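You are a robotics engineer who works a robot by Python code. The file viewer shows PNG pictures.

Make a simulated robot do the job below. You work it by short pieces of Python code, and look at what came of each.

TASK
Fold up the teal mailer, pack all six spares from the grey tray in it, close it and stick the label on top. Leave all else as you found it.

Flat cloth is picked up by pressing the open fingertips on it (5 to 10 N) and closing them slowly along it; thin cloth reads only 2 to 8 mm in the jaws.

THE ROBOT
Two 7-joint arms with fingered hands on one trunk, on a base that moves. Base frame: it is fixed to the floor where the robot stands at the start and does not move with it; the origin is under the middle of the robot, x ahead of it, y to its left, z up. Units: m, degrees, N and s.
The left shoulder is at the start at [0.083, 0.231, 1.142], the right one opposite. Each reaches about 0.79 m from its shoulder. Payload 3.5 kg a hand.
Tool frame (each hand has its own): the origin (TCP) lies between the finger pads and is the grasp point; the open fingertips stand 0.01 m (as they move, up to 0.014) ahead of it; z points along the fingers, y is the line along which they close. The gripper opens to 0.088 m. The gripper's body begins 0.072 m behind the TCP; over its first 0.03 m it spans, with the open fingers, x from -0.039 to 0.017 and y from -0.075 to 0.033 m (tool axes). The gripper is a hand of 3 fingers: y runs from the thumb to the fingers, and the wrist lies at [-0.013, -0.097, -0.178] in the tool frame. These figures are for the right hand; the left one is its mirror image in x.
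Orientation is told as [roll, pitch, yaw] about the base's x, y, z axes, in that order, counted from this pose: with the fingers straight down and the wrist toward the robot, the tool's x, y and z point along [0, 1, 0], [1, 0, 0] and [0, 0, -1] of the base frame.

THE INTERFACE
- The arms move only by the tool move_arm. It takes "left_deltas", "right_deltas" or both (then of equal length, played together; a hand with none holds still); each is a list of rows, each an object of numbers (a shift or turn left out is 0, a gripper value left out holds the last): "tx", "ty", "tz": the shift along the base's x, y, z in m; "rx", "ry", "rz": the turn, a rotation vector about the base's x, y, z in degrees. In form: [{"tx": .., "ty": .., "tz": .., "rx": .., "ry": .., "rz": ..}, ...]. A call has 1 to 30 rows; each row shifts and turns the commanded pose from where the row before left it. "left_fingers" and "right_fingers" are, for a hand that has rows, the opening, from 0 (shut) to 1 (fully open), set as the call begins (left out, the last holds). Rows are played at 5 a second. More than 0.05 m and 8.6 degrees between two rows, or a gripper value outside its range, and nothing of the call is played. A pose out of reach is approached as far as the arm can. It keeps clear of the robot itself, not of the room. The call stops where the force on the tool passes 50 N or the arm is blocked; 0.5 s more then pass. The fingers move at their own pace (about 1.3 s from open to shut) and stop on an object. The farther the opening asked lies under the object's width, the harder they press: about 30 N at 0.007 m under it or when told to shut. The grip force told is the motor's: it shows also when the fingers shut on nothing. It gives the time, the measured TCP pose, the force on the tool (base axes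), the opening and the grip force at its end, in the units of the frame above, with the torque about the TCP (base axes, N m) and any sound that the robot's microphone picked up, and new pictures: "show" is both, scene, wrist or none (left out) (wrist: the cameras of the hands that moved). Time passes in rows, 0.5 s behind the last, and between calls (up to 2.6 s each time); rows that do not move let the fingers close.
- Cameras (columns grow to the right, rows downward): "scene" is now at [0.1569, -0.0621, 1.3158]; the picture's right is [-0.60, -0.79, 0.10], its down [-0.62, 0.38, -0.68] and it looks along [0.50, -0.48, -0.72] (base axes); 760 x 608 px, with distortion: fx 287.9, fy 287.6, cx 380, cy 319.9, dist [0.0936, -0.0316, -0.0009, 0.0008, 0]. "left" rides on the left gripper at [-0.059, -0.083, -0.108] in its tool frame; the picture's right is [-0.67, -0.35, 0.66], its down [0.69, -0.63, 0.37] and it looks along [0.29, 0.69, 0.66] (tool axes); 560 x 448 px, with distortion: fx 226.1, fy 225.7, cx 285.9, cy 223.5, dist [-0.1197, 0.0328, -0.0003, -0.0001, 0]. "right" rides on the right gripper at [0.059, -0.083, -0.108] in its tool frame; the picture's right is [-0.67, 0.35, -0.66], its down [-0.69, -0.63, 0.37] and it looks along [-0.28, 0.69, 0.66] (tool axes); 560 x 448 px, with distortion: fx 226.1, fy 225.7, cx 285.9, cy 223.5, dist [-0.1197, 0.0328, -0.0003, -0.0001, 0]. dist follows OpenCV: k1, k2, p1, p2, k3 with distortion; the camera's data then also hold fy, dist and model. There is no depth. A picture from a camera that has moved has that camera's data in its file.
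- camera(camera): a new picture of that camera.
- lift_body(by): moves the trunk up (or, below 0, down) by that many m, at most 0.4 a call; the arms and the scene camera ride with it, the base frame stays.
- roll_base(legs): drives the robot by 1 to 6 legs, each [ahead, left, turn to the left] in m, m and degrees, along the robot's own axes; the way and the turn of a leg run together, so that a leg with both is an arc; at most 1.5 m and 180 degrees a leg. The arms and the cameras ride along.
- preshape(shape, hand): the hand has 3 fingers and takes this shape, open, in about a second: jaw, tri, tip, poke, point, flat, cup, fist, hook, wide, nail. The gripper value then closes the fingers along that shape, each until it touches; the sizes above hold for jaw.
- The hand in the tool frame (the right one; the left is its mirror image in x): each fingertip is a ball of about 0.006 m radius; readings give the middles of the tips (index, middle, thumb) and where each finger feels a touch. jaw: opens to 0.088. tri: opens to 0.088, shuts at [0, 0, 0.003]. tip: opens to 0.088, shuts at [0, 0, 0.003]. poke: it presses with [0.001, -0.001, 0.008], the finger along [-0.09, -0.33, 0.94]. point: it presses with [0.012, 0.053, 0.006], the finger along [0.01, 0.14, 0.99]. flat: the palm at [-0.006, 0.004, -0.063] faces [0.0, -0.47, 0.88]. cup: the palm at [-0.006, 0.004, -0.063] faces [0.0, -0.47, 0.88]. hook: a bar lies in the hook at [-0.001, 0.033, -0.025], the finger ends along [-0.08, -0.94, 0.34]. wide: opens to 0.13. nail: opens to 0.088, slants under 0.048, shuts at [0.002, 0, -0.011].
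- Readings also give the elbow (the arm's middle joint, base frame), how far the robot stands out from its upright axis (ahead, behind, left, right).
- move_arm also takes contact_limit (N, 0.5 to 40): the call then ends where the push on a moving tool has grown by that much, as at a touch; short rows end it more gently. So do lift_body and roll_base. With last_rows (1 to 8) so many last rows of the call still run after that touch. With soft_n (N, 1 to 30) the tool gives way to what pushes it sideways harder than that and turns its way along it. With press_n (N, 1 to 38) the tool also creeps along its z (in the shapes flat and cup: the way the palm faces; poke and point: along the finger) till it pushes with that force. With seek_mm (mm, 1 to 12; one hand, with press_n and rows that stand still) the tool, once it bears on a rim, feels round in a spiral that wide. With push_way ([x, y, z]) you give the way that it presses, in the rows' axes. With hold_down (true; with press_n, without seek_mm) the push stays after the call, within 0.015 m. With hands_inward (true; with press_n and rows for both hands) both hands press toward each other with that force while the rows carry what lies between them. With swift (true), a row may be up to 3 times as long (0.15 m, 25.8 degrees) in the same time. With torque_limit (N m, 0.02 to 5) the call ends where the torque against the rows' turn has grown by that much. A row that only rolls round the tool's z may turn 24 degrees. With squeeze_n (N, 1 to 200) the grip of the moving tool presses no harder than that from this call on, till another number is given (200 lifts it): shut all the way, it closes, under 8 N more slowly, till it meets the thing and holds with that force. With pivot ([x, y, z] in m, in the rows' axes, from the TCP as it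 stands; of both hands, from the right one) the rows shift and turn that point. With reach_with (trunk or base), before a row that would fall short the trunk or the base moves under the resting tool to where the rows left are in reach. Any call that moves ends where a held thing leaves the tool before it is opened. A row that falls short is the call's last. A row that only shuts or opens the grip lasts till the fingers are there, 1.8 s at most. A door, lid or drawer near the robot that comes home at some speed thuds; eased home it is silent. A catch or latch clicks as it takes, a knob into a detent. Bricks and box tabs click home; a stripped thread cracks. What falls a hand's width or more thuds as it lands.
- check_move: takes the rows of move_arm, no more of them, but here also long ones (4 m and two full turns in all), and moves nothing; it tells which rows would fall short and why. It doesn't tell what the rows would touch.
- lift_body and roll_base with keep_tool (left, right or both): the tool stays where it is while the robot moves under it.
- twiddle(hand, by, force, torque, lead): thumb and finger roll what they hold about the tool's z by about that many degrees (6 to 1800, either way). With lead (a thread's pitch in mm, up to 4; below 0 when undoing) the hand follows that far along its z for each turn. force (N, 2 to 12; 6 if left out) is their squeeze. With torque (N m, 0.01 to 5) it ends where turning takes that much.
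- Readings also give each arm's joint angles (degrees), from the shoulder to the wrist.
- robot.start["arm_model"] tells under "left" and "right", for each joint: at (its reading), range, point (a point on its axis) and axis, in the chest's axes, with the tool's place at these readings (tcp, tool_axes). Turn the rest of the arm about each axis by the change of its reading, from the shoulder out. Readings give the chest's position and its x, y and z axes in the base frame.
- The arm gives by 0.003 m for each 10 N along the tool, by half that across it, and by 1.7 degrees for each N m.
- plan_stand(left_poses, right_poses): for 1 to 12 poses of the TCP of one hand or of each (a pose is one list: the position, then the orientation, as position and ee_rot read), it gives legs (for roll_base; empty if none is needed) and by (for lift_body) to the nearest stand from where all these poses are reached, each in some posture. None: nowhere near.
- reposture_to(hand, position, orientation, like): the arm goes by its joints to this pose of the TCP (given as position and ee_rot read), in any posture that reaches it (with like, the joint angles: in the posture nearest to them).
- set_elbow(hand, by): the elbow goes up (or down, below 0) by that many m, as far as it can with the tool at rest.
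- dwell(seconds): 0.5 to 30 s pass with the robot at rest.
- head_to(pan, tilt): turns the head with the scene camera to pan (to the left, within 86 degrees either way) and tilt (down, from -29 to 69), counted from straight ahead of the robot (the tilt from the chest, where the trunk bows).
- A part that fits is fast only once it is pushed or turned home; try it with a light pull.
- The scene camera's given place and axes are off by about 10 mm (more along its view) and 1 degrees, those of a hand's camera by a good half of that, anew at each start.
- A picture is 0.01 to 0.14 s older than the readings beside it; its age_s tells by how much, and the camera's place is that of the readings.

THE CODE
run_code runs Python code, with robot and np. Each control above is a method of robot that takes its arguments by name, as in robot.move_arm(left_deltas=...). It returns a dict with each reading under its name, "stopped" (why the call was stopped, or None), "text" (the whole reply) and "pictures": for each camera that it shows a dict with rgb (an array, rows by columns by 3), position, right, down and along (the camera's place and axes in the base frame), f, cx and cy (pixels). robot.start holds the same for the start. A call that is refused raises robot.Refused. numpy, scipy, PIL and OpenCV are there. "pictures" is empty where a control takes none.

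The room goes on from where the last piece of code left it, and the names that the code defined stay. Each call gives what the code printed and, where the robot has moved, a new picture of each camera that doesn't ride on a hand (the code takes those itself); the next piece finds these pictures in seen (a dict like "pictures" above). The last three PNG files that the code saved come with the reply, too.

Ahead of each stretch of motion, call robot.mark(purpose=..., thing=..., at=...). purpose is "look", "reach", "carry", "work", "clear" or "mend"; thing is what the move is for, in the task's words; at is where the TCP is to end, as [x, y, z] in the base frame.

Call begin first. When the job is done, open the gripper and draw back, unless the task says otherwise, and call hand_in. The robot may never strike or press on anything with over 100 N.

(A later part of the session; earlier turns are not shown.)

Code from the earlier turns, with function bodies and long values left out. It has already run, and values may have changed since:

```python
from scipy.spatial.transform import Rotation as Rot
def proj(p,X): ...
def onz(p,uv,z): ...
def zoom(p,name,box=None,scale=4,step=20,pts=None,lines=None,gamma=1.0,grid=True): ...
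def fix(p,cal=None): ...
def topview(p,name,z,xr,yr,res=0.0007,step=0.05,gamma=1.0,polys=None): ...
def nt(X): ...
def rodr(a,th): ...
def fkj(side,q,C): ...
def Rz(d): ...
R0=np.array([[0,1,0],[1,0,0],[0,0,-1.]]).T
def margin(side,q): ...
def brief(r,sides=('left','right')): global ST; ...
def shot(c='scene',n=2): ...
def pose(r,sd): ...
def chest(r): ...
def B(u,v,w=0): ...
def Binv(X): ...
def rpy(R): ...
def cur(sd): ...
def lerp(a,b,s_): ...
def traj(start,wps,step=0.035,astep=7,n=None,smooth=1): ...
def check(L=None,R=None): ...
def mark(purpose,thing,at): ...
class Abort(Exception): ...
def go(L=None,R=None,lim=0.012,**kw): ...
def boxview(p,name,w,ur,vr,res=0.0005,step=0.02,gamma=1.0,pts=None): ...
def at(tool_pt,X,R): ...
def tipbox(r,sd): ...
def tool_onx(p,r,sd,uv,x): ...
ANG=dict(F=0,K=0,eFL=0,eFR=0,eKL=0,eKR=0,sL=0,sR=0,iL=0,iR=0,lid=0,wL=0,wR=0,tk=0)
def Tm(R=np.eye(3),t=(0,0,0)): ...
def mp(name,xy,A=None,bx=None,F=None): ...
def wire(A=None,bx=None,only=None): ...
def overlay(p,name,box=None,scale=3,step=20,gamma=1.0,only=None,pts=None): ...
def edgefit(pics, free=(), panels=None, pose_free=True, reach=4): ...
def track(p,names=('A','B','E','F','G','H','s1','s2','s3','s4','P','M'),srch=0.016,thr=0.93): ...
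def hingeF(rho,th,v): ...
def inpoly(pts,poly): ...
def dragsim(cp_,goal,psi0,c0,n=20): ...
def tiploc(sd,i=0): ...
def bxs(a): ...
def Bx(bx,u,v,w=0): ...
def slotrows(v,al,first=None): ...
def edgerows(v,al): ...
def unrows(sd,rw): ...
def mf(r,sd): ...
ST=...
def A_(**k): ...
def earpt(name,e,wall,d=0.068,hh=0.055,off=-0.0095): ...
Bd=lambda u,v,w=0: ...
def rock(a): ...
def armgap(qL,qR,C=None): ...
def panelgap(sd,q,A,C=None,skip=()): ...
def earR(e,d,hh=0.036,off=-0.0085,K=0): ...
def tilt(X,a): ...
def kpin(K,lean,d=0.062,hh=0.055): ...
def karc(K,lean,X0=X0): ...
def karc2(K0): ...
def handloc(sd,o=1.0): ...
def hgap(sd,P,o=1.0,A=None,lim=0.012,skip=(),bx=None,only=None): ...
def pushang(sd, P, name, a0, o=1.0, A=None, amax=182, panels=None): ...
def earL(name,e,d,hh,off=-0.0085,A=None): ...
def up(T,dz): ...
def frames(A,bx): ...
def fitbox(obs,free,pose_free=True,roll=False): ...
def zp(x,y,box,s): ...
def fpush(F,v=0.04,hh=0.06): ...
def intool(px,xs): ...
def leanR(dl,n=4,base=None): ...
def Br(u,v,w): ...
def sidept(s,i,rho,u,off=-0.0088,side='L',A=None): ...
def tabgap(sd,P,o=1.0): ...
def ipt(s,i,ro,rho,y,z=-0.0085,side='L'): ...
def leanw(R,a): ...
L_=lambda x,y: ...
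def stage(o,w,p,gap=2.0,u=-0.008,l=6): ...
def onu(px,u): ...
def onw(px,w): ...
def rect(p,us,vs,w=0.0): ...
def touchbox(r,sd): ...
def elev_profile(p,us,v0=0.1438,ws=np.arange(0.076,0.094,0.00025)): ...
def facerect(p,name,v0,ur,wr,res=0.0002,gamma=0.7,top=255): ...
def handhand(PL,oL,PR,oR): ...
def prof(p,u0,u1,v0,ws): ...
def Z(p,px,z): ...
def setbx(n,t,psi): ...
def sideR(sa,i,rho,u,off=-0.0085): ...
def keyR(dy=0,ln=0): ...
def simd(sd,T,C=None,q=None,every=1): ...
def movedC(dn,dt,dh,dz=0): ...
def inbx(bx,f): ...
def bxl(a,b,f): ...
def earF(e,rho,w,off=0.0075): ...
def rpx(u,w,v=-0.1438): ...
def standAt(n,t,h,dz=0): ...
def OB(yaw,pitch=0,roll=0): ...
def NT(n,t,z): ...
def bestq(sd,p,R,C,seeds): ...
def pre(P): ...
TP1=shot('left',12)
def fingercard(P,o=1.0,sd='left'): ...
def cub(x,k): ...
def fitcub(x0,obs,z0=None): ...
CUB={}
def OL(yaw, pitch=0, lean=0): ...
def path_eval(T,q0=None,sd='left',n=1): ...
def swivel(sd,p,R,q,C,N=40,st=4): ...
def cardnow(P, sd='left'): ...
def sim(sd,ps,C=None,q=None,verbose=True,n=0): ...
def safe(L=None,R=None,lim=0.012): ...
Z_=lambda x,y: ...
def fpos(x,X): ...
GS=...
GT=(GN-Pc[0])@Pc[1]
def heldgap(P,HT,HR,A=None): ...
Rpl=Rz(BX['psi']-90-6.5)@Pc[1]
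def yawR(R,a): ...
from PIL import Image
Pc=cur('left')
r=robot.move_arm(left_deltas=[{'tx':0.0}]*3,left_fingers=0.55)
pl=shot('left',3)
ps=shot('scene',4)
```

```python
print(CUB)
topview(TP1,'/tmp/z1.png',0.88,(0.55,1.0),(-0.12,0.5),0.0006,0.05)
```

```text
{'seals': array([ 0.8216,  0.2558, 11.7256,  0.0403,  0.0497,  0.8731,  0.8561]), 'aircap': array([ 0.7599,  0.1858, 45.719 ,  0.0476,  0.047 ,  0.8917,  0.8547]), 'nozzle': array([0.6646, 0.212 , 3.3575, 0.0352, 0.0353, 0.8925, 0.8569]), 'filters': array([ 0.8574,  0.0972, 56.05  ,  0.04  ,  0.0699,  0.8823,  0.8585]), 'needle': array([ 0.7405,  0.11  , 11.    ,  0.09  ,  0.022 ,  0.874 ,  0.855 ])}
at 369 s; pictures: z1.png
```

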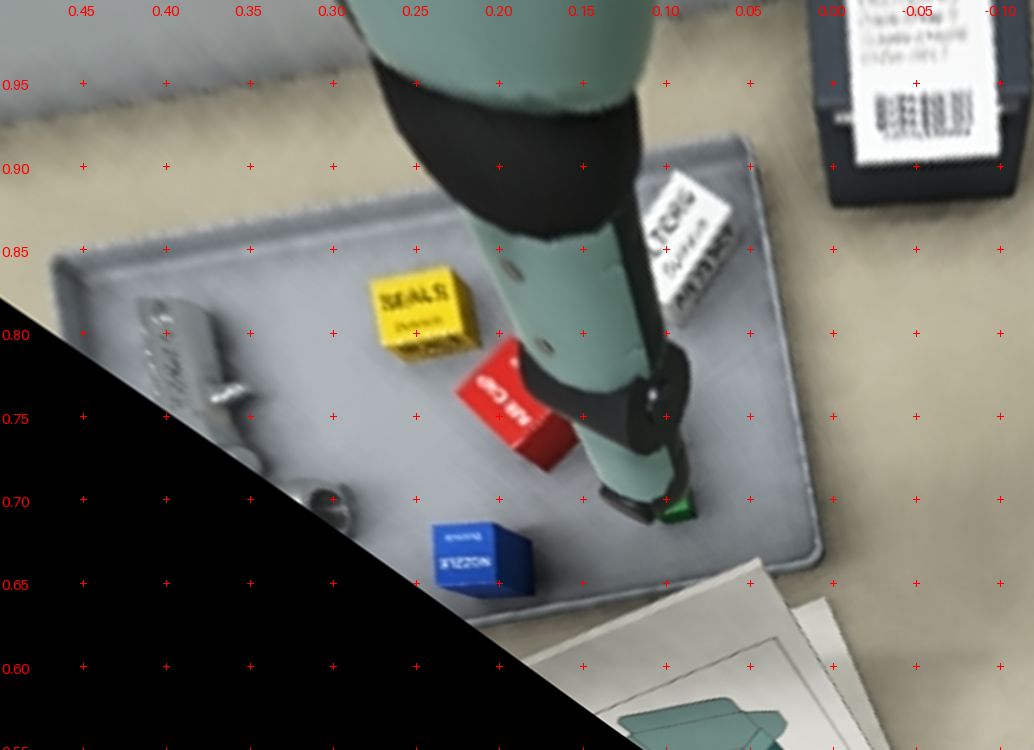

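```python
def route_report(T,q=None,o=1.0,HT=None,HR=None,sd='left'):
    q=np.array(ST[sd+'_joint angles'],float) if q is None else q
    for k,P in enumerate(T):
        q=sim(sd,[P],q=q,verbose=False)
        print(k,nt(P[0]),q.round(0),'elb z %.3f'%fkj(sd,q,chest(ST))[2][3][2],'mg %.0f'%margin(sd,q),sim.worst['card'],heldgap(P,HT,HR) if HT is not None else '',hgap(sd,P,o,lim=0.025),panelgap(sd,q,ANG))
    return q
Pc=cur('left')
c=CUB['filters']; Rg=OL(-34,0,10); Pg=(np.array([c[0],c[1],0.870]),Rg)
Ppre=(Pg[0]+[-0.008,0,0.075],Rg)
W=[(B(0.028,0.009,0.075),Pc[1]),(B(-0.005,0.04,0.17),Pc[1]),(NT(0.70,-0.21,1.09),OL(-40,0,5)),(Pg[0]+[-0.02,-0.01,0.15],Rg),Ppre]
T=traj(Pc,W,step=0.04,astep=7.5)
q=route_report(T+[Pg],o=0.6)
```

```text
0 [ 0.538 -0.453  0.904] [ 71.  20. -86.  55.  66. -44.  62.] elb z 1.199 mg 43 0.077  {'K': (17.0, 'middle35'), 'lid': (17.0, 'middle35')} {}
1 [ 0.539 -0.444  0.943] [ 74.  25. -85.  64.  67. -49.  67.] elb z 1.222 mg 48 0.081  {} {}
2 [ 0.542 -0.427  0.978] [ 76.  32. -85.  74.  69. -54.  70.] elb z 1.245 mg 55 0.092  {} {}
3 [ 0.55  -0.407  1.01 ] [ 78.  38. -84.  82.  71. -57.  73.] elb z 1.267 mg 61 0.104  {} {}
4 [ 0.567 -0.38   1.031] [ 79.  45. -84.  88.  72. -59.  74.] elb z 1.283 mg 56 0.112  {} {}
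5 [ 0.591 -0.349  1.042] [ 78.  51. -83.  93.  72. -59.  74.] elb z 1.293 mg 51 0.112  {} {}
6 [ 0.614 -0.319  1.052] [ 78.  57. -83.  97.  72. -59.  74.] elb z 1.303 mg 47 0.114  {} {}
7 [ 0.638 -0.289  1.063] [ 77.  63. -83.  99.  72. -58.  73.] elb z 1.313 mg 45 0.109  {} {}
8 [ 0.661 -0.259  1.073] [ 77.  68. -83. 101.  73. -57.  71.] elb z 1.322 mg 43 0.096  {} {}
9 [ 0.685 -0.229  1.082] [ 76.  73. -83. 102.  73. -56.  68.] elb z 1.330 mg 42 0.091  {} {}
10 [ 0.711 -0.199  1.081] [ 75.  77. -83. 101.  73. -52.  64.] elb z 1.333 mg 43 0.084  {} {}
11 [ 0.736 -0.17   1.072] [ 72.  80. -83.  99.  72. -47.  60.] elb z 1.332 mg 45 0.063  {} {}
12 [ 0.761 -0.142  1.06 ] [ 69.  82. -84.  96.  71. -42.  55.] elb z 1.329 mg 48 0.051  {} {}
13 [ 0.786 -0.114  1.047] [ 67.  84. -84.  92.  71. -36.  50.] elb z 1.326 mg 52 0.057  {} {}
14 [ 0.81  -0.086  1.035] [ 65.  84. -85.  87.  73. -30.  43.] elb z 1.321 mg 57 0.074  {} {}
15 [ 0.834 -0.06   1.017] [ 63.  84. -87.  81.  77. -24.  36.] elb z 1.313 mg 60 0.095  {} {}
16 [ 0.847 -0.048  0.984] [ 60.  80. -89.  74.  79. -18.  30.] elb z 1.294 mg 58 0.109  {} {}
17 [ 0.854 -0.044  0.945] [ 57.  75. -90.  67.  83. -13.  23.] elb z 1.270 mg 57 0.091  {} {}
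18 [ 0.862 -0.046  0.87 ] [ 45.  61. -75.  48. 108. -12. -13.] elb z 1.194 mg 46 0.027  {} {}
at 369 s; pictures: none, as the robot has not moved
```

```python
def try_grasp(name,Rg,z,pre=0.075,q0=None,start=None):
    c=CUB[name]; Pg=(np.array([c[0],c[1],z]),Rg); Ppre=(Pg[0]+[-0.006,0,pre],Rg)
    Pc=start or cur('left')
    W=[(Pc[0]+[0,0,0.06],Pc[1]),(B(-0.005,0.04,0.18),Pc[1]),(NT(0.70,-0.21,1.105),lerp((Pc[0],Pc[1]),Pg,0.45)[1]),(Pg[0]+[-0.02,-0.01,0.16],Rg),Ppre]
    T=traj(Pc,W,step=0.04,astep=7.5); q=sim('left',T,q=q0,verbose=False); w1=sim.worst['card']
    T2=traj(Ppre,[Pg],step=0.01); q2=sim('left',T2,q=q,verbose=False); e=np.linalg.norm(fkj('left',q2,chest(ST))[0]-Pg[0])
    return T,Pg,(w1,sim.worst['card'],q2.round(0),round(fkj('left',q2,chest(ST))[2][3][2],3),round(e,4))
for pitch in (-8,-4,0,4):
  for lean in (4,8,12,16):
    print(pitch,lean,try_grasp('filters',OL(-34,pitch,lean),0.870)[2])
```

```text
-8 4 (0.078, 0.019, array([ 50.,  52., -68.,  27., 122., -38., -22.]), np.float64(1.182), np.float64(0.0001))
-8 8 (0.078, 0.026, array([ 48.,  56., -72.,  37., 113., -30., -14.]), np.float64(1.189), np.float64(0.0001))
-8 12 (0.073, 0.032, array([ 49.,  59., -78.,  44., 103., -21.,  -4.]), np.float64(1.197), np.float64(0.0001))
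-8 16 (0.065, 0.04, array([ 52.,  61., -89.,  49.,  87., -13.,  14.]), np.float64(1.211), np.float64(0.0001))
-4 4 (0.078, 0.021, array([ 47.,  55., -68.,  34., 120., -32., -21.]), np.float64(1.183), np.float64(0.0001))
-4 8 (0.075, 0.026, array([ 46.,  58., -72.,  42., 112., -23., -15.]), np.float64(1.19), np.float64(0.0001))
-4 12 (0.067, 0.032, array([ 48.,  61., -79.,  47., 101., -14.,  -4.]), np.float64(1.199), np.float64(0.0001))
-4 16 (0.059, 0.04, array([ 52.,  62., -92.,  51.,  62.,  -6.,  38.]), np.float64(1.213), np.float64(0.0001))
0 4 (0.076, 0.02, array([ 44.,  57., -66.,  39., 119., -26., -23.]), np.float64(1.182), np.float64(0.0001))
0 8 (0.069, 0.023, array([ 44.,  60., -70.,  45., 111., -17., -17.]), np.float64(1.187), np.float64(0.0))
0 12 (0.061, 0.049, array([  59.,   61., -112.,   50.,   76.,    6.,   33.]), np.float64(1.228), np.float64(0.0001))
0 16 (0.053, 0.026, array([ 45.,  63., -79.,  53.,  38.,  -6.,  53.]), np.float64(1.197), np.float64(0.0))
4 4 (0.07, 0.015, array([ 41.,  59., -62.,  43., 118., -21., -27.]), np.float64(1.178), np.float64(0.0001))
4 8 (0.063, 0.016, array([ 40.,  60., -66.,  47., 110., -13., -22.]), np.float64(1.181), np.float64(0.0001))
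4 12 (0.055, 0.029, array([ 46.,  63., -83.,  51.,  46.,  -0.,  47.]), np.float64(1.2), np.float64(0.0))
4 16 (0.047, 0.01, array([ 38.,  62., -67.,  54.,  19.,  -5.,  63.]), np.float64(1.18), np.float64(0.0))
at 369 s; pictures: none, as the robot has not moved
```

```python
Rg=OL(-34,-8,14)
T,Pg,info=try_grasp('filters',Rg,0.870); print(info)
mark('reach','filters carton',Pg[0])
r=go(L=T,lf=0.8)
pl=shot('left',4); ps=shot('scene',6)
def cubwire(x):
    K=np.array([cub(x,k) for k in range(8)]); return K
Image.fromarray(pl['rgb']).resize((1120,896),Image.LANCZOS).save('/tmp/z1.png')
boxview(ps,'/tmp/z2.png',0.012,(-0.12,0.12),(-0.16,0.16),res=0.0003,gamma=0.8)
```

```text
(0.069, 0.035, array([ 50.,  60., -82.,  47.,  97., -17.,   3.]), np.float64(1.203), np.float64(0.0001))
sim left 19 rows, err 0.000 margin 42 {'wall': 0.386, 'card': 0.069, 'table': 0.095, 'back': 0.158} [ 57.  73. -86.  65.  84. -23.  23.] [0.54 0.25 1.26]
t 373.0 stopped: None
  left [0.8527, 0.0999, 0.9448] [9.5, -2.4, -33.8] F [-0.1, 0.7, 0.3] T [0.02, -0.01, 0.04] gap 0.0678 0.1 jaw
    q [58.6, 73.7, -89.3, 65.4, 85.6, -21.4, 22.4] elb [0.5333, 0.2557, 1.2712] {'wall': 0.793, 'card': 0.095, 'table': 0.135, 'back': 0.158}
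  >> left joints allow a turn about the tool's z of: [0.0, 0.0]
    box left [-0.1442  0.4992  0.0928] miss mm [ 1.3  2.7 -0.2]
at 373 s; pictures: scene, z1.png, z2.png
```

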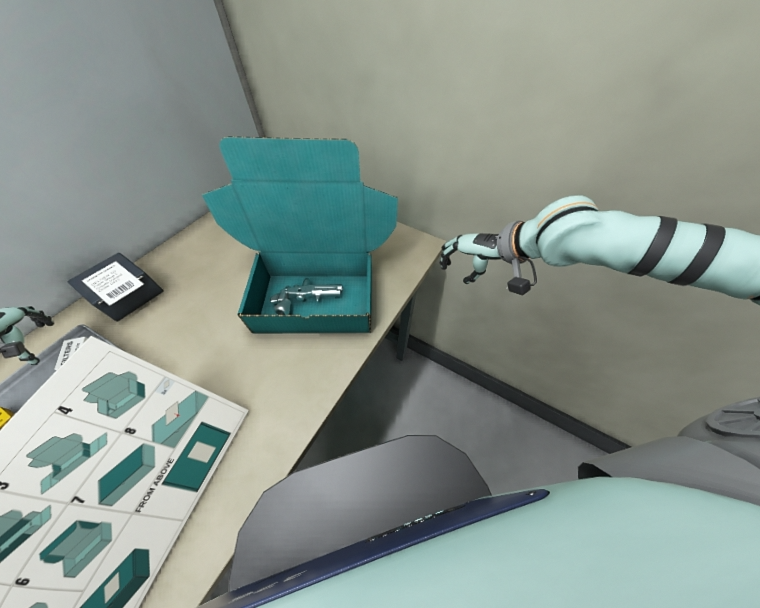

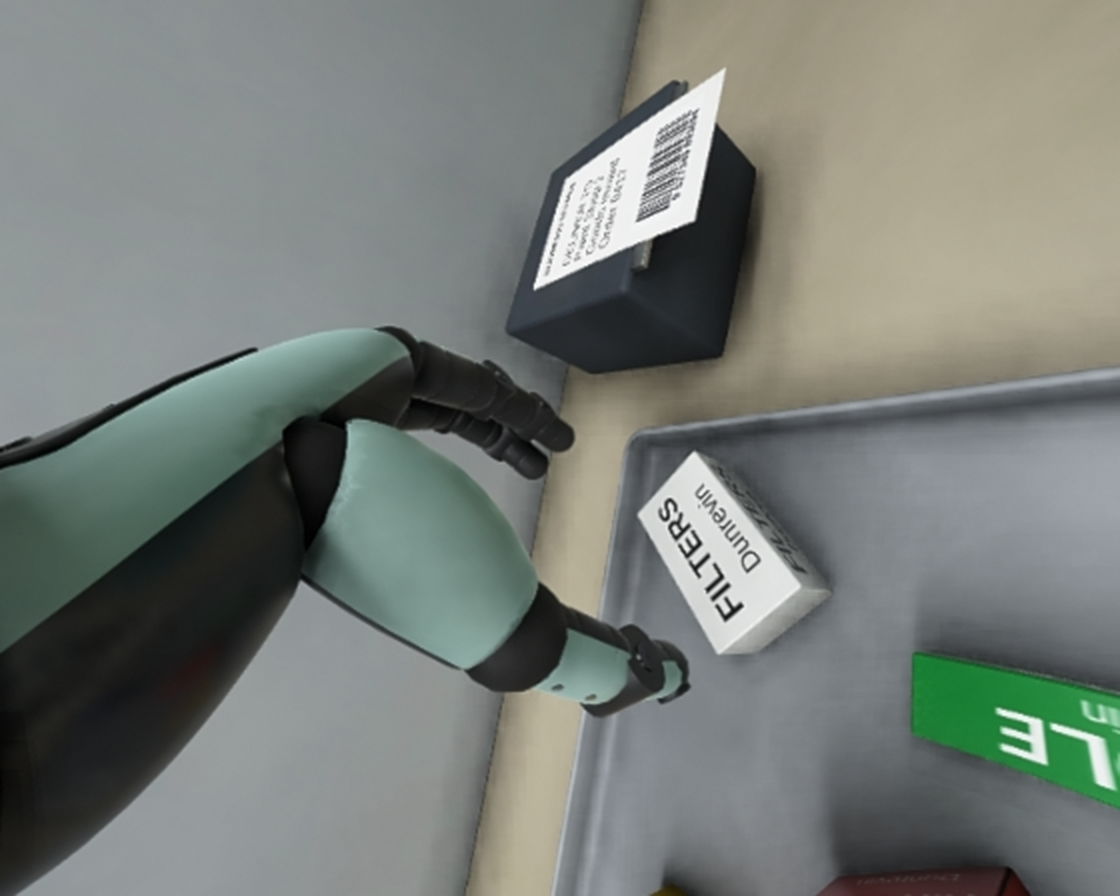

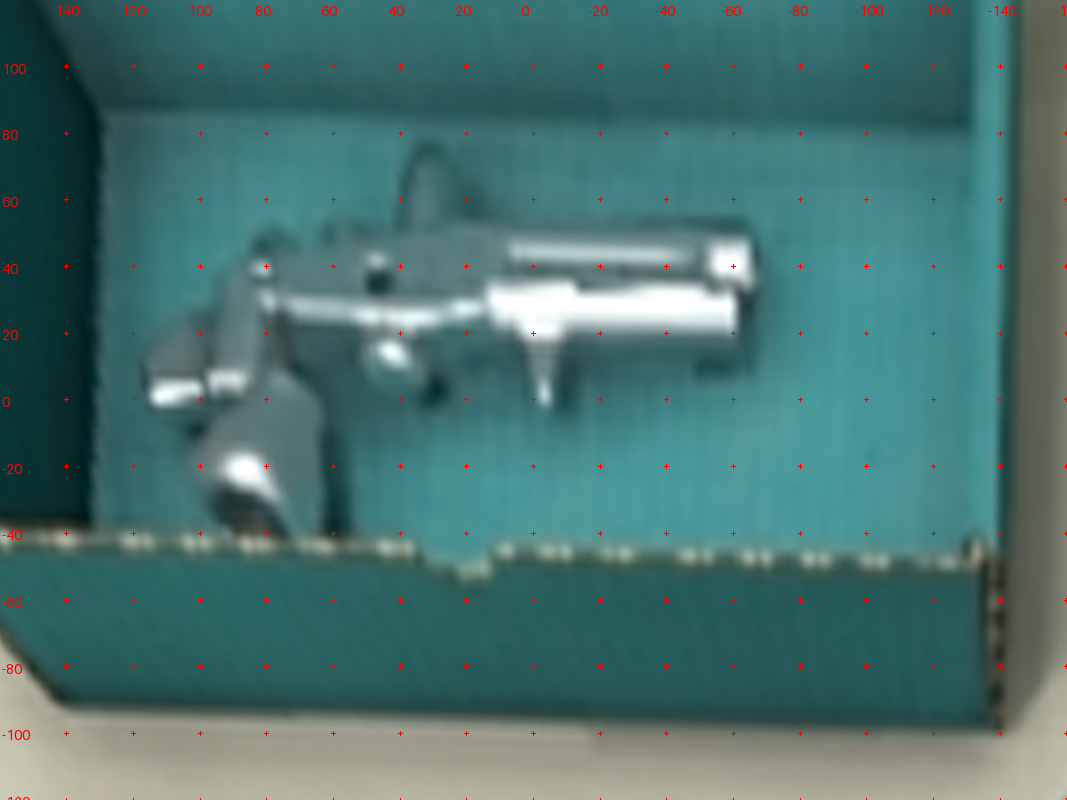

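```python
LP1=pl; SP1=ps
def cubl(x):
    K=lambda a,b,t:cub(x,(a,b,t))
    top=[K(1,1,1),K(1,-1,1),K(-1,-1,1),K(-1,1,1),K(1,1,1)]; bot=[K(1,1,0),K(1,-1,0),K(-1,-1,0),K(-1,1,0),K(1,1,0)]
    return [np.array(top),np.array(bot)]+[np.array([a,b]) for a,b in zip(top[:4],bot[:4])]
pf=fix(pl)
zoom(pl,'/tmp/z1.png',box=(290,190,440,345),scale=6.5,step=10,lines=[proj(pf,w) for w in cubl(CUB['filters'])])
topview(pl,'/tmp/z2.png',0.870,(0.78,0.95),(0.0,0.2),0.0002,0.02)
```

```text
at 373 s; pictures: z1.png, z2.png
```

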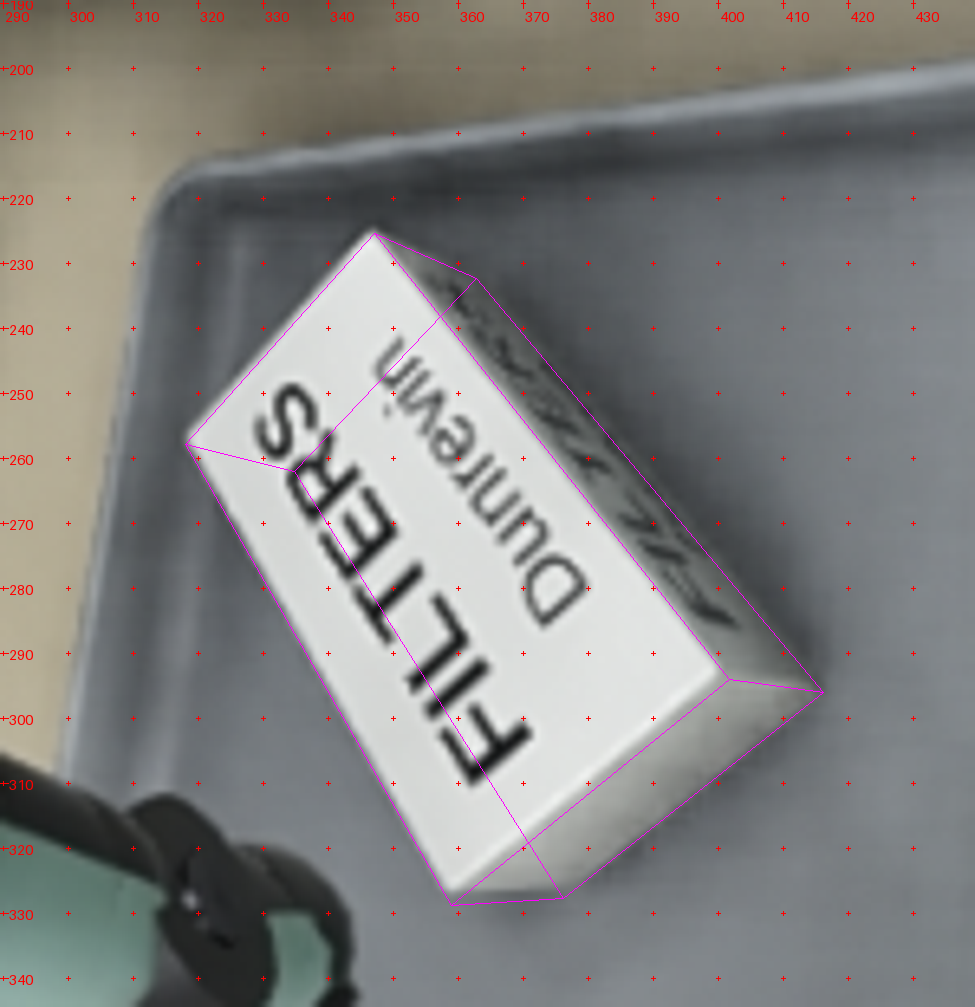

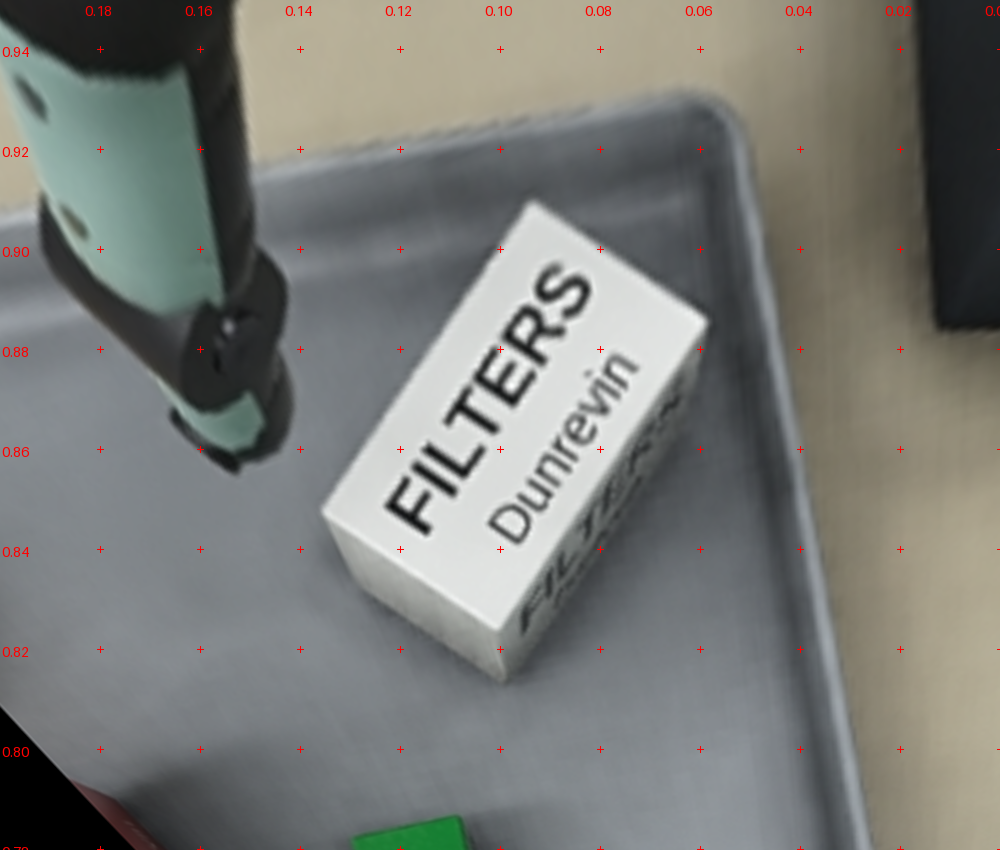

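```python
rc=robot.camera(camera='left'); print(rc.keys()); print(rc['text'][:600])
def settled(sd):
    p=robot.camera(camera=sd)['pictures'][sd]; s=1 if sd=='right' else -1
    Rc=np.array([p['right'],p['down'],p['along']]).T
    return p['position'],Rc
print(settled('left')[0], cur('left')[0]+cur('left')[1]@np.array([-0.059,-0.083,-0.108]))
print(cardnow(Pg))
```

```text
dict_keys(['stopped', 'text', 'taken', 'pictures'])
taken
[0.7376 0.0851 1.0389] [0.7381 0.0851 1.038 ]
((np.float64(0.0), 45, 0.037), (np.float64(0.0), 44, 0.023))
at 373 s; pictures: none, as the robot has not moved
```

```python
Pg=(np.array([0.8574,0.0972,0.8705])+0.002*Rg[:,0]*[1,1,0],Rg)
Pc=cur('left')
T=traj(Pc,[(Pg[0]+[0,0,0.035],Rg)],step=0.015)+traj((Pg[0]+[0,0,0.035],Rg),[Pg],step=0.009)
r=go(L=T,lf=1.0)
pl=shot('left',2); pf=fix(pl)
zoom(pl,'/tmp/z1.png',box=(180,120,440,400),scale=3.5,step=20,lines=[proj(pf,w) for w in cubl(CUB['filters'])])
tp=np.array(r['left_fingertips']); print(tp, (cur('left')[0]+tp@cur('left')[1].T-[0.8574,0.0972,0])@Rz(-34))
```

```text
sim left 7 rows, err 0.000 margin 44 {'wall': 0.788, 'card': 0.036, 'table': 0.059, 'back': 0.15} [ 51.  60. -84.  46.  99. -17.   1.] [0.54 0.22 1.2 ]
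t 375.4 stopped: None
  left [0.8583, 0.0973, 0.8699] [9.5, -2.5, -33.3] F [0.0, 0.3, -0.1] T [-0.02, -0.02, -0.01] gap 0.079 0.0 jaw
    q [51.0, 61.4, -84.9, 48.5, 95.2, -16.1, 6.2] elb [0.5362, 0.2212, 1.2097] {'wall': 0.789, 'card': 0.04, 'table': 0.062, 'back': 0.153}
  >> left joints allow a turn about the tool's z of: [0.0, 0.0]
    box left [-0.1385  0.5016  0.0179] miss mm [-0.2 -1.6 -0.6]
[[-0.0054  0.0491  0.0017]
 [ 0.0092  0.0496  0.0016]
 [-0.001  -0.0499  0.0009]] [[ 0.0499 -0.0039  0.8695]
 [ 0.0501  0.0105  0.872 ]
 [-0.0491 -0.0009  0.8667]]
at 376 s; pictures: scene, z1.png
```

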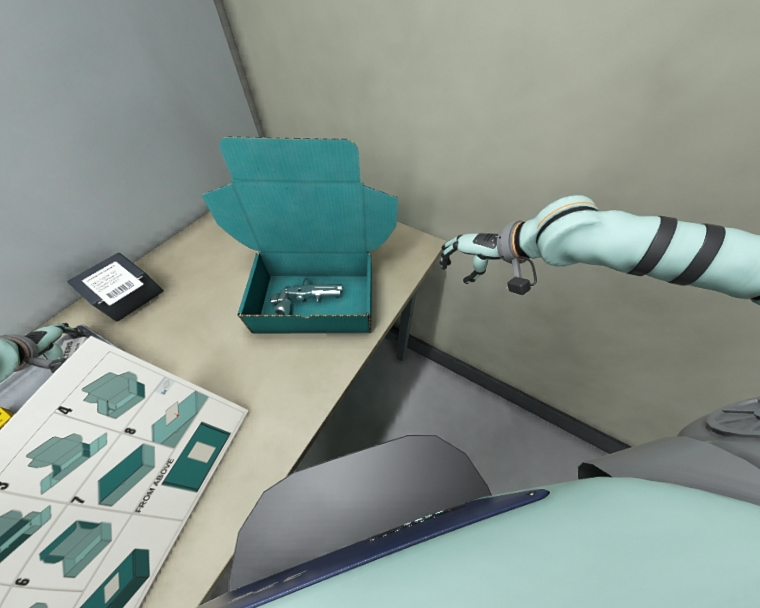

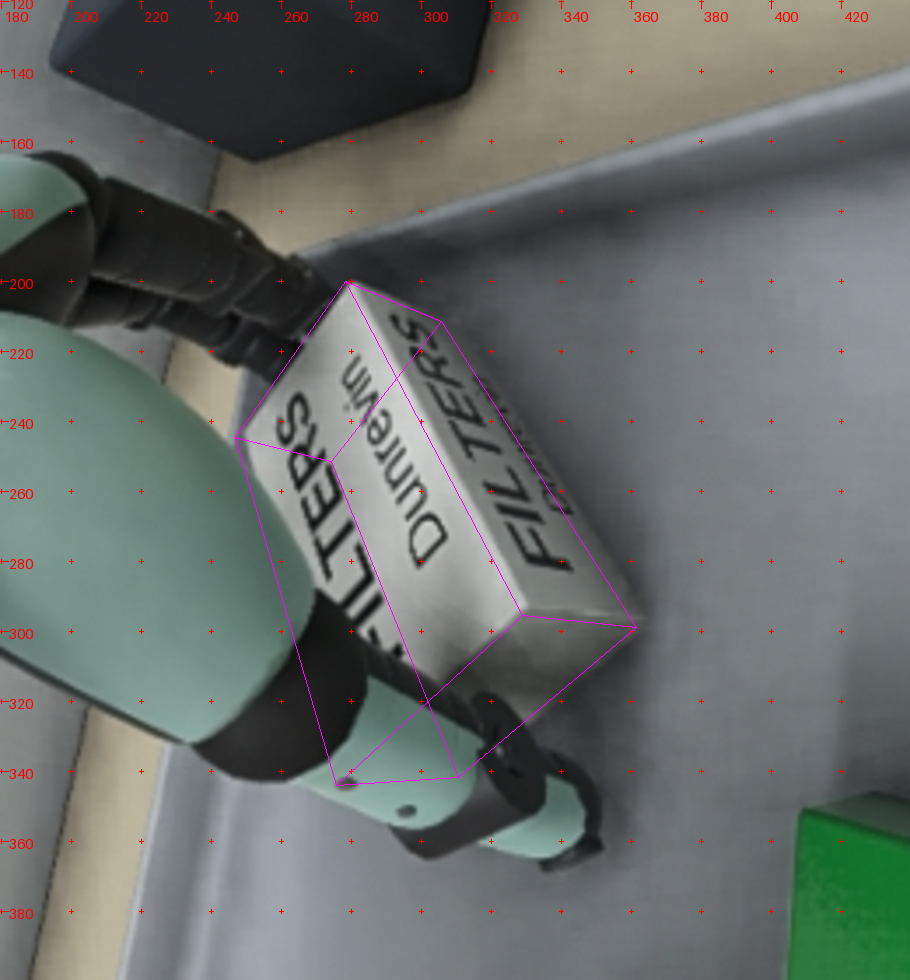

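```python
r=robot.move_arm(left_deltas=[{'tx':0.0}],left_fingers=0.0,squeeze_n=12); brief(r,['left'])
def held_model(name,Pc):
    x=CUB[name].copy(); x[6]=0.8565
    X=np.array([cub(x,(a,b,t)) for a in (-1,1) for b in (-1,1) for t in (0,1)])
    return (X-Pc[0])@Pc[1], np.zeros(8)
Pc=cur('left'); HT,HR=held_model('filters',Pc); print(HT.round(3))
def place_pose(HT,Rgrasp,dyaw,u,v,w):
    R=Rz(dyaw)@Rgrasp; X=HT@R.T; c=X.mean(0); c[2]=X[:,2].min()
    return (B(u,v,w)-c,R)
Ppl=place_pose(HT,Pc[1],-48.7+34,0.028,-0.092,0.0); print(Binv(Ppl[0]))
for o in (0.78,0.9): print(hgap('left',Ppl,o,lim=0.03))
print(heldgap(Ppl,HT,HR))
```

```text
t 378.9 stopped: None
  left [0.8581, 0.0974, 0.87] [9.5, -2.3, -33.2] F [0.8, 0.2, -0.3] T [0.05, -0.01, -0.03] gap 0.0654 12.2 jaw
    q [51.0, 61.4, -84.9, 48.5, 95.1, -16.2, 6.2] elb [0.5362, 0.2212, 1.2097] {'wall': 0.789, 'card': 0.04, 'table': 0.062, 'back': 0.153}
  >> left_mean force: [0.32, -0.02, -0.03]
  >> left_touch: [[-0.005, 0.0349, 0.0027], [0.009, 0.0362, 0.0043], [-0.0003, -0.0351, 0.0038]]
  >> right_mean force: [-0.11, -0.14, -0.07]
  >> left joints allow a turn about the tool's z of: [0.0, 0.0]
[[-0.023  0.034  0.011]
 [-0.019  0.035 -0.014]
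 [-0.022 -0.036  0.009]
 [-0.018 -0.035 -0.017]
 [ 0.016  0.034  0.018]
 [ 0.021  0.035 -0.008]
 [ 0.018 -0.036  0.015]
 [ 0.022 -0.035 -0.01 ]]
[ 0.0285 -0.0914  0.0135]
{'base': (3.9, 'thumb0'), 'F': (24.9, 'cam'), 'K': (16.0, 'index20'), 'eFR': (18.6, 'cam'), 'eKR': (21.3, 'knuck'), 'lid': (25.0, 'middle60'), 'sR': (13.4, 'cam'), 'tR': (13.2, 'cam'), 'iR': (13.9, 'knuck')}
{'base': (3.7, 'thumb0'), 'F': (24.9, 'cam'), 'K': (12.5, 'index5'), 'eFR': (18.6, 'cam'), 'eKR': (21.3, 'knuck'), 'lid': (24.8, 'middle55'), 'sR': (13.4, 'cam'), 'tR': (13.2, 'cam'), 'iR': (13.9, 'knuck')}
{'card': 0.321, 'base': 0.0, 'K': 0.029, 'eFR': 0.028, 'eKR': 0.027, 'iR': 0.021}
at 379 s; pictures: scene
```

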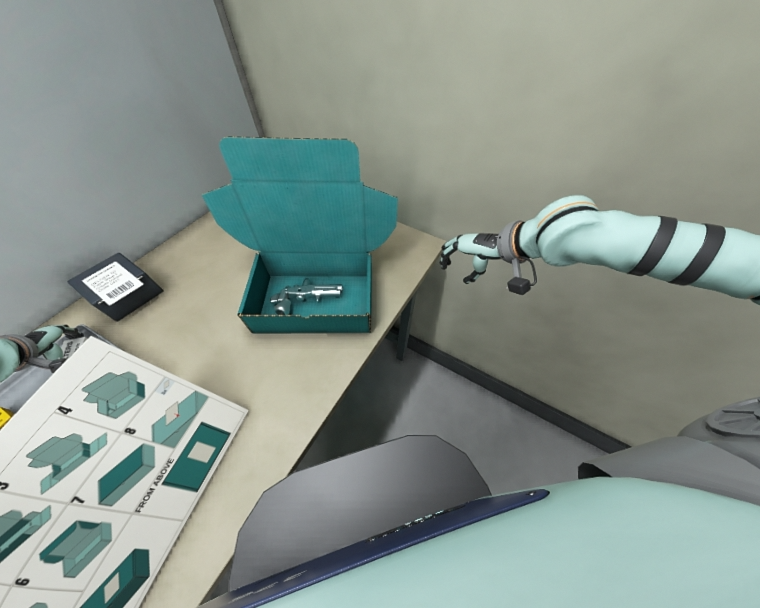

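```python
def carry_path(Pc,Ppl,above=0.05,zt=1.11):
    mid=lambda s:lerp(Pc,Ppl,s)[1]; u,v,w=Binv(Ppl[0])
    W=[(Pc[0]+[-0.005,0,0.08],Pc[1]),(np.r_[(Pc[0]+[-0.025,-0.02,0])[:2],1.05],mid(0.08)),(NT(0.70,-0.21,zt),mid(0.5)),(B(min(u,0.0)-0.005,v+0.03,0.18),mid(0.97)),(B(u,v,w+0.10),Ppl[1]),(B(u,v,w+above),Ppl[1])]
    return traj(Pc,W,step=0.036,astep=7.5)
T=carry_path(Pc,Ppl); q=route_report(T+[Ppl],o=0.78,HT=HT,HR=HR)
```

```text
0 [ 0.86  -0.045  0.905] [ 55.  66. -88.  56.  89. -18.  16.] elb z 1.237 mg 54 0.067 {'card': 0.286} {} {}
1 [ 0.857 -0.046  0.939] [ 59.  72. -90.  63.  85. -21.  23.] elb z 1.264 mg 57 0.09 {'card': 0.267} {} {}
2 [ 0.852 -0.049  0.973] [ 62.  76. -89.  70.  83. -26.  28.] elb z 1.287 mg 58 0.11 {'card': 0.245} {} {}
3 [ 0.844 -0.054  1.006] [ 65.  80. -89.  76.  83. -30.  31.] elb z 1.307 mg 58 0.105 {'card': 0.224} {} {}
4 [ 0.833 -0.065  1.036] [ 68.  83. -89.  81.  83. -35.  35.] elb z 1.323 mg 58 0.098 {'card': 0.202} {} {}
5 [ 0.815 -0.083  1.059] [ 71.  84. -88.  86.  81. -39.  40.] elb z 1.335 mg 58 0.09 {'card': 0.177} {} {}
6 [ 0.793 -0.108  1.069] [ 73.  84. -88.  91.  78. -44.  47.] elb z 1.339 mg 53 0.076 {'card': 0.151} {} {}
7 [ 0.77  -0.132  1.079] [ 75.  83. -87.  95.  76. -48.  53.] elb z 1.342 mg 49 0.07 {'card': 0.128} {} {}
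8 [ 0.748 -0.157  1.089] [ 77.  81. -87.  99.  75. -53.  58.] elb z 1.345 mg 45 0.076 {'card': 0.111} {} {}
9 [ 0.726 -0.181  1.098] [ 80.  79. -86. 101.  75. -57.  63.] elb z 1.348 mg 43 0.091 {'card': 0.103} {} {}
10 [ 0.703 -0.207  1.102] [ 81.  75. -86. 103.  75. -61.  68.] elb z 1.348 mg 41 0.104 {'card': 0.103} {} {}
11 [ 0.679 -0.232  1.103] [ 83.  72. -86. 104.  74. -64.  72.] elb z 1.346 mg 40 0.11 {'card': 0.108} {} {}
12 [ 0.656 -0.256  1.096] [ 83.  67. -86. 104.  73. -67.  78.] elb z 1.341 mg 40 0.115 {'card': 0.118} {} {}
13 [ 0.632 -0.281  1.088] [ 84.  62. -87. 104.  72. -70.  82.] elb z 1.335 mg 40 0.127 {'card': 0.133} {} {}
14 [ 0.609 -0.305  1.08 ] [ 84.  57. -87. 103.  71. -73.  86.] elb z 1.329 mg 41 0.144 {'card': 0.153} {} {}
15 [ 0.586 -0.33   1.073] [ 85.  52. -87. 101.  71. -75.  89.] elb z 1.323 mg 43 0.145 {'card': 0.174} {} {}
16 [ 0.563 -0.354  1.065] [ 85.  46. -88.  98.  70. -77.  92.] elb z 1.316 mg 46 0.147 {'card': 0.197} {} {}
17 [ 0.539 -0.379  1.058] [ 86.  40. -88.  95.  70. -78.  94.] elb z 1.309 mg 49 0.148 {'card': 0.221} {} {}
18 [ 0.516 -0.403  1.05 ] [ 86.  34. -88.  91.  70. -79.  95.] elb z 1.301 mg 53 0.145 {'card': 0.245} {} {}
19 [ 0.493 -0.428  1.042] [ 87.  28. -88.  86.  70. -80.  96.] elb z 1.294 mg 51 0.144 {'card': 0.27} {} {}
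20 [ 0.471 -0.452  1.032] [ 87.  22. -88.  80.  70. -79.  95.] elb z 1.284 mg 45 0.146 {'card': 0.295} {} {}
21 [ 0.458 -0.476  1.011] [ 85.  16. -89.  71.  68. -76.  93.] elb z 1.267 mg 39 0.147 {'card': 0.314} {} {}
22 [ 0.455 -0.495  0.982] [ 83.   9. -89.  61.  66. -71.  88.] elb z 1.246 mg 32 0.149 {'card': 0.327} {} {}
23 [ 0.453 -0.506  0.95 ] [ 80.   4. -91.  50.  63. -65.  84.] elb z 1.225 mg 27 0.155 {'card': 0.331, 'K': 0.029, 'eKR': 0.028, 'lid': 0.029, 'tR': 0.022, 'iR': 0.021} {'K': (21.1, 'index0'), 'lid': (19.3, 'index0')} {}
24 [ 0.453 -0.506  0.916] [ 77.  -1. -92.  43.  60. -60.  82.] elb z 1.203 mg 22 0.16 {'card': 0.325, 'K': 0.029, 'eFR': 0.028, 'eKR': 0.027, 'lid': 0.03, 'tR': 0.023, 'iR': 0.021} {'K': (15.8, 'index20'), 'lid': (15.8, 'index20'), 'tR': (23.6, 'index30'), 'iR': (22.8, 'index30')} {}
25 [ 0.453 -0.506  0.865] [ 71. -13. -94.  18.  59. -47.  70.] elb z 1.169 mg 10 0.195 {'card': 0.321, 'base': 0.0, 'K': 0.029, 'eFR': 0.028, 'eKR': 0.027, 'iR': 0.021} {'base': (3.9, 'thumb0'), 'F': (24.9, 'cam'), 'K': (16.0, 'index20'), 'eFR': (18.6, 'cam'), 'eKR': (21.3, 'knuck'), 'sR': (13.4, 'cam'), 'tR': (13.2, 'cam'), 'iR': (13.9, 'knuck')} {'F': (0.025, 12), 'eFR': (0.019, 14), 'eKR': (0.011, 13), 'sR': (0.011, 13), 'tR': (0.004, 13), 'iR': (0.004, 13)}
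at 379 s; pictures: none, as the robot has not moved
```

```python
def place_pose(HT,Rgrasp,dyaw,u,v,w,roll=0,pitch=0):
    R=rodr(Bd(0,1,0),np.radians(-pitch))@rodr(Bd(1,0,0),np.radians(-roll))@Rz(dyaw)@Rgrasp; X=HT@R.T; c=X.mean(0); c[2]=X[:,2].min()
    return (B(u,v,w)-c,R)
Ppl=place_pose(HT,Pc[1],-48.7+34,0.026,-0.091,0.0,roll=6); print(Binv(Ppl[0]))
T=carry_path(Pc,Ppl,above=0.045); q=sim('left',T); q=route_report([Ppl],q=q,o=0.9,HT=HT,HR=HR)
mark('carry','filters carton',Ppl[0])
r=go(L=T)
pl=shot('left',3); pf=fix(pl); Pn=cur('left'); X=Pn[0]+HT@Pn[1].T
zoom(pl,'/tmp/z1.png',box=(0,0,560,448),scale=2,step=40,lines=[proj(pf,w) for w in wire()],pts=np.r_[proj(pf,X),proj(pf,Ppl[0]+HT[::2]@Ppl[1].T)])
```

```text
[ 0.0265 -0.0904  0.0155]
sim left 25 rows, err 0.000 margin 26 {'wall': 0.336, 'card': 0.067, 'table': 0.094, 'back': 0.153} [ 76.   3. -91.  47.  59. -55.  83.] [ 0.45 -0.08  1.2 ]
0 [ 0.453 -0.504  0.868] [ 71.  -4. -93.  32.  57. -46.  77.] elb z 1.173 mg 19 0.158 {'card': 0.319, 'base': 0.0, 'eFR': 0.028, 'eKR': 0.027, 'sR': 0.03, 'iR': 0.02} {'base': (5.7, 'thumb0'), 'K': (14.5, 'index5'), 'eFR': (21.2, 'cam'), 'sR': (16.3, 'cam'), 'tR': (15.5, 'cam'), 'iR': (20.0, 'cam')} {'F': (0.026, 12), 'eFR': (0.023, 12), 'eKR': (0.021, 13), 'sR': (0.018, 12), 'tR': (0.014, 13), 'iR': (0.014, 13)}
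sim left 25 rows, err 0.000 margin 26 {'wall': 0.336, 'card': 0.067, 'table': 0.094, 'back': 0.153} [ 76.   3. -91.  47.  59. -55.  83.] [ 0.45 -0.08  1.2 ]
t 384.4 stopped: None
  left [0.5274, -0.4268, 0.9112] [3.5, -2.0, -47.7] F [0.9, 0.1, -0.1] T [0.03, 0.01, 0.0] gap 0.0624 12.1 jaw
    q [75.6, 3.7, -90.3, 48.3, 58.3, -56.4, 83.9] elb [0.4483, -0.0813, 1.2027] {'wall': 0.334, 'card': 0.141, 'table': 0.105, 'back': 0.531}
  >> left_touch: [[-0.0051, 0.0358, 0.0033], [0.0089, 0.0367, 0.004], [0.0005, -0.0342, 0.0013]]
  >> left joints allow a turn about the tool's z of: [30.0, -30.0]
    box left [ 0.0282 -0.0954  0.0592] miss mm [-2.5 -4.7 -1.3]
at 384 s; pictures: scene, z1.png
```

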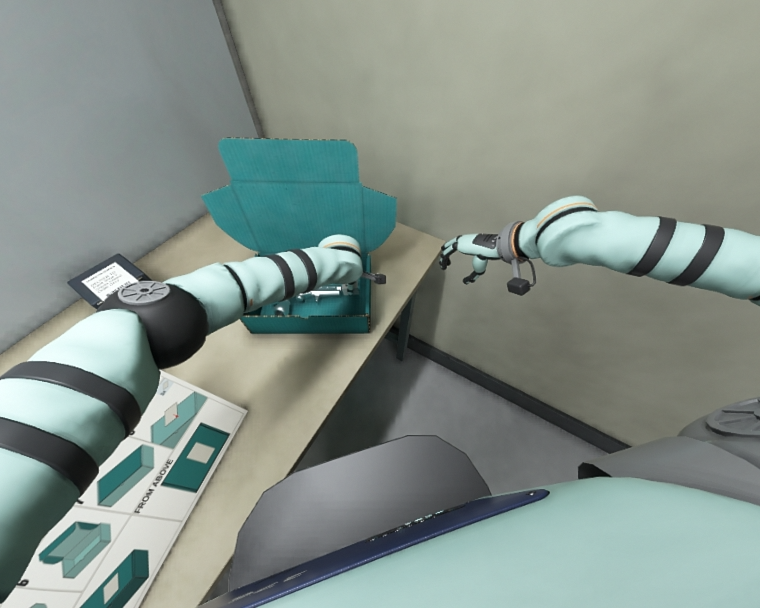

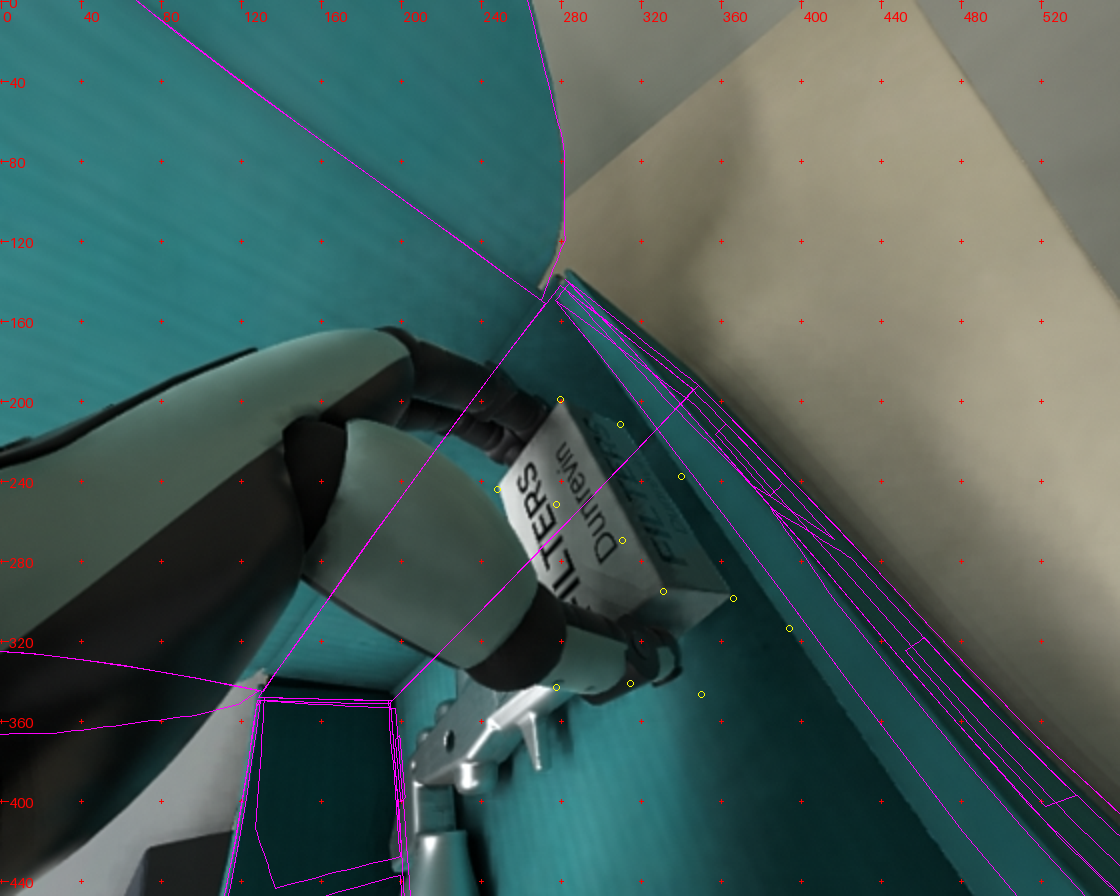

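```python
MOUNT={}
for sd in ('left','right'):
    p=robot.start['pictures'][sd]; P=pose(robot.start,sd); Rc=np.array([p['right'],p['down'],p['along']]).T
    MOUNT[sd]=((np.array(p['position'])-P[0])@P[1],P[1].T@Rc); print(MOUNT[sd][0])
def resync(sd,p=None):
    global ST
    p=p or robot.camera(camera=sd)['pictures'][sd]; Rc=np.array([p['right'],p['down'],p['along']]).T
    R=Rot.from_matrix(Rc@MOUNT[sd][1].T).as_matrix(); X=np.array(p['position'])-R@MOUNT[sd][0]
    old=cur(sd); ST=dict(ST); ST[sd+'_position']=list(X.round(4)); ST[sd+'_ee_rot']=list(Rot.from_matrix(R@R0.T).as_euler('xyz',degrees=True).round(2))
    new=cur(sd); assert np.abs(new[1]-R).max()<0.002
    print('resync',sd,((new[0]-old[0])*1000).round(1),np.degrees(Rot.from_matrix(new[1]@old[1].T).as_rotvec()).round(1),'box',Binv(new[0]).round(4))
resync('left')
print(Binv(onz(pf,np.array([270,383.]),0.852+0.012)))
LP2=pl
```

```text
[-0.0599 -0.0828 -0.1091]
[ 0.0578 -0.0833 -0.1077]
resync left [-0.2  0.3 -0.1] [-0.   0.2  0. ] box [ 0.0278 -0.0953  0.0591]
[-0.0012  0.0012  0.012 ]
at 384 s; pictures: none, as the robot has not moved
```

```python
def debias(P,last,sd='left',k=0.6):
    # part of the miss after a long move comes back by itself in the next one
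    return (P[0]+k*(cur(sd)[0]-last[0]),P[1])
Pd=debias((Ppl[0]+[0,0,-0.001],Ppl[1]),T[-1])
Pc=cur('left')
T2=traj(Pc,[(Pd[0]+[0,0,0.012],Pd[1])],step=0.012)+traj((Pd[0]+[0,0,0.012],Pd[1]),[Pd],step=0.004)
r=go(L=T2)
pl=shot('left',2); pf=fix(pl); Pn=cur('left'); X=Pn[0]+HT@Pn[1].T; print(Binv(X).round(4))
zoom(pl,'/tmp/z1.png',box=(120,80,480,448),scale=2.5,step=40,lines=[proj(pf,w) for w in wire()],pts=proj(pf,X))
```

```text
sim left 6 rows, err 0.000 margin 19 {'wall': 0.333, 'card': 0.146, 'table': 0.055, 'back': 0.542} [ 71.  -4. -93.  32.  56. -46.  77.] [ 0.41 -0.1   1.17]
t 385.9 stopped: None
  left [0.5288, -0.4234, 0.8693] [4.1, -2.4, -47.6] F [0.4, -1.2, 6.8] T [0.14, 0.09, 0.0] gap 0.062 12.2 jaw
    q [71.2, -2.5, -91.7, 35.9, 54.6, -48.7, 79.1] elb [0.4228, -0.0915, 1.175] {'wall': 0.336, 'card': 0.154, 'table': 0.062, 'back': 0.557}
  >> left_touch: [[-0.005, 0.0362, 0.0034], [0.0094, 0.0361, 0.0023], [0.0001, -0.0337, 0.0019]]
  >> left joints allow a turn about the tool's z of: [20.0, -20.0]
    box left [ 0.0266 -0.0921  0.0173] miss mm [0.5 1.4 3.6]
[[ 0.0609 -0.1143  0.0059]
 [ 0.0608 -0.1118  0.0316]
 [-0.009  -0.1134  0.0057]
 [-0.009  -0.111   0.0314]
 [ 0.0614 -0.0744  0.0021]
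 [ 0.0613 -0.072   0.0279]
 [-0.0085 -0.0735  0.0019]
 [-0.0085 -0.0711  0.0276]]
at 386 s; pictures: scene, z1.png
```

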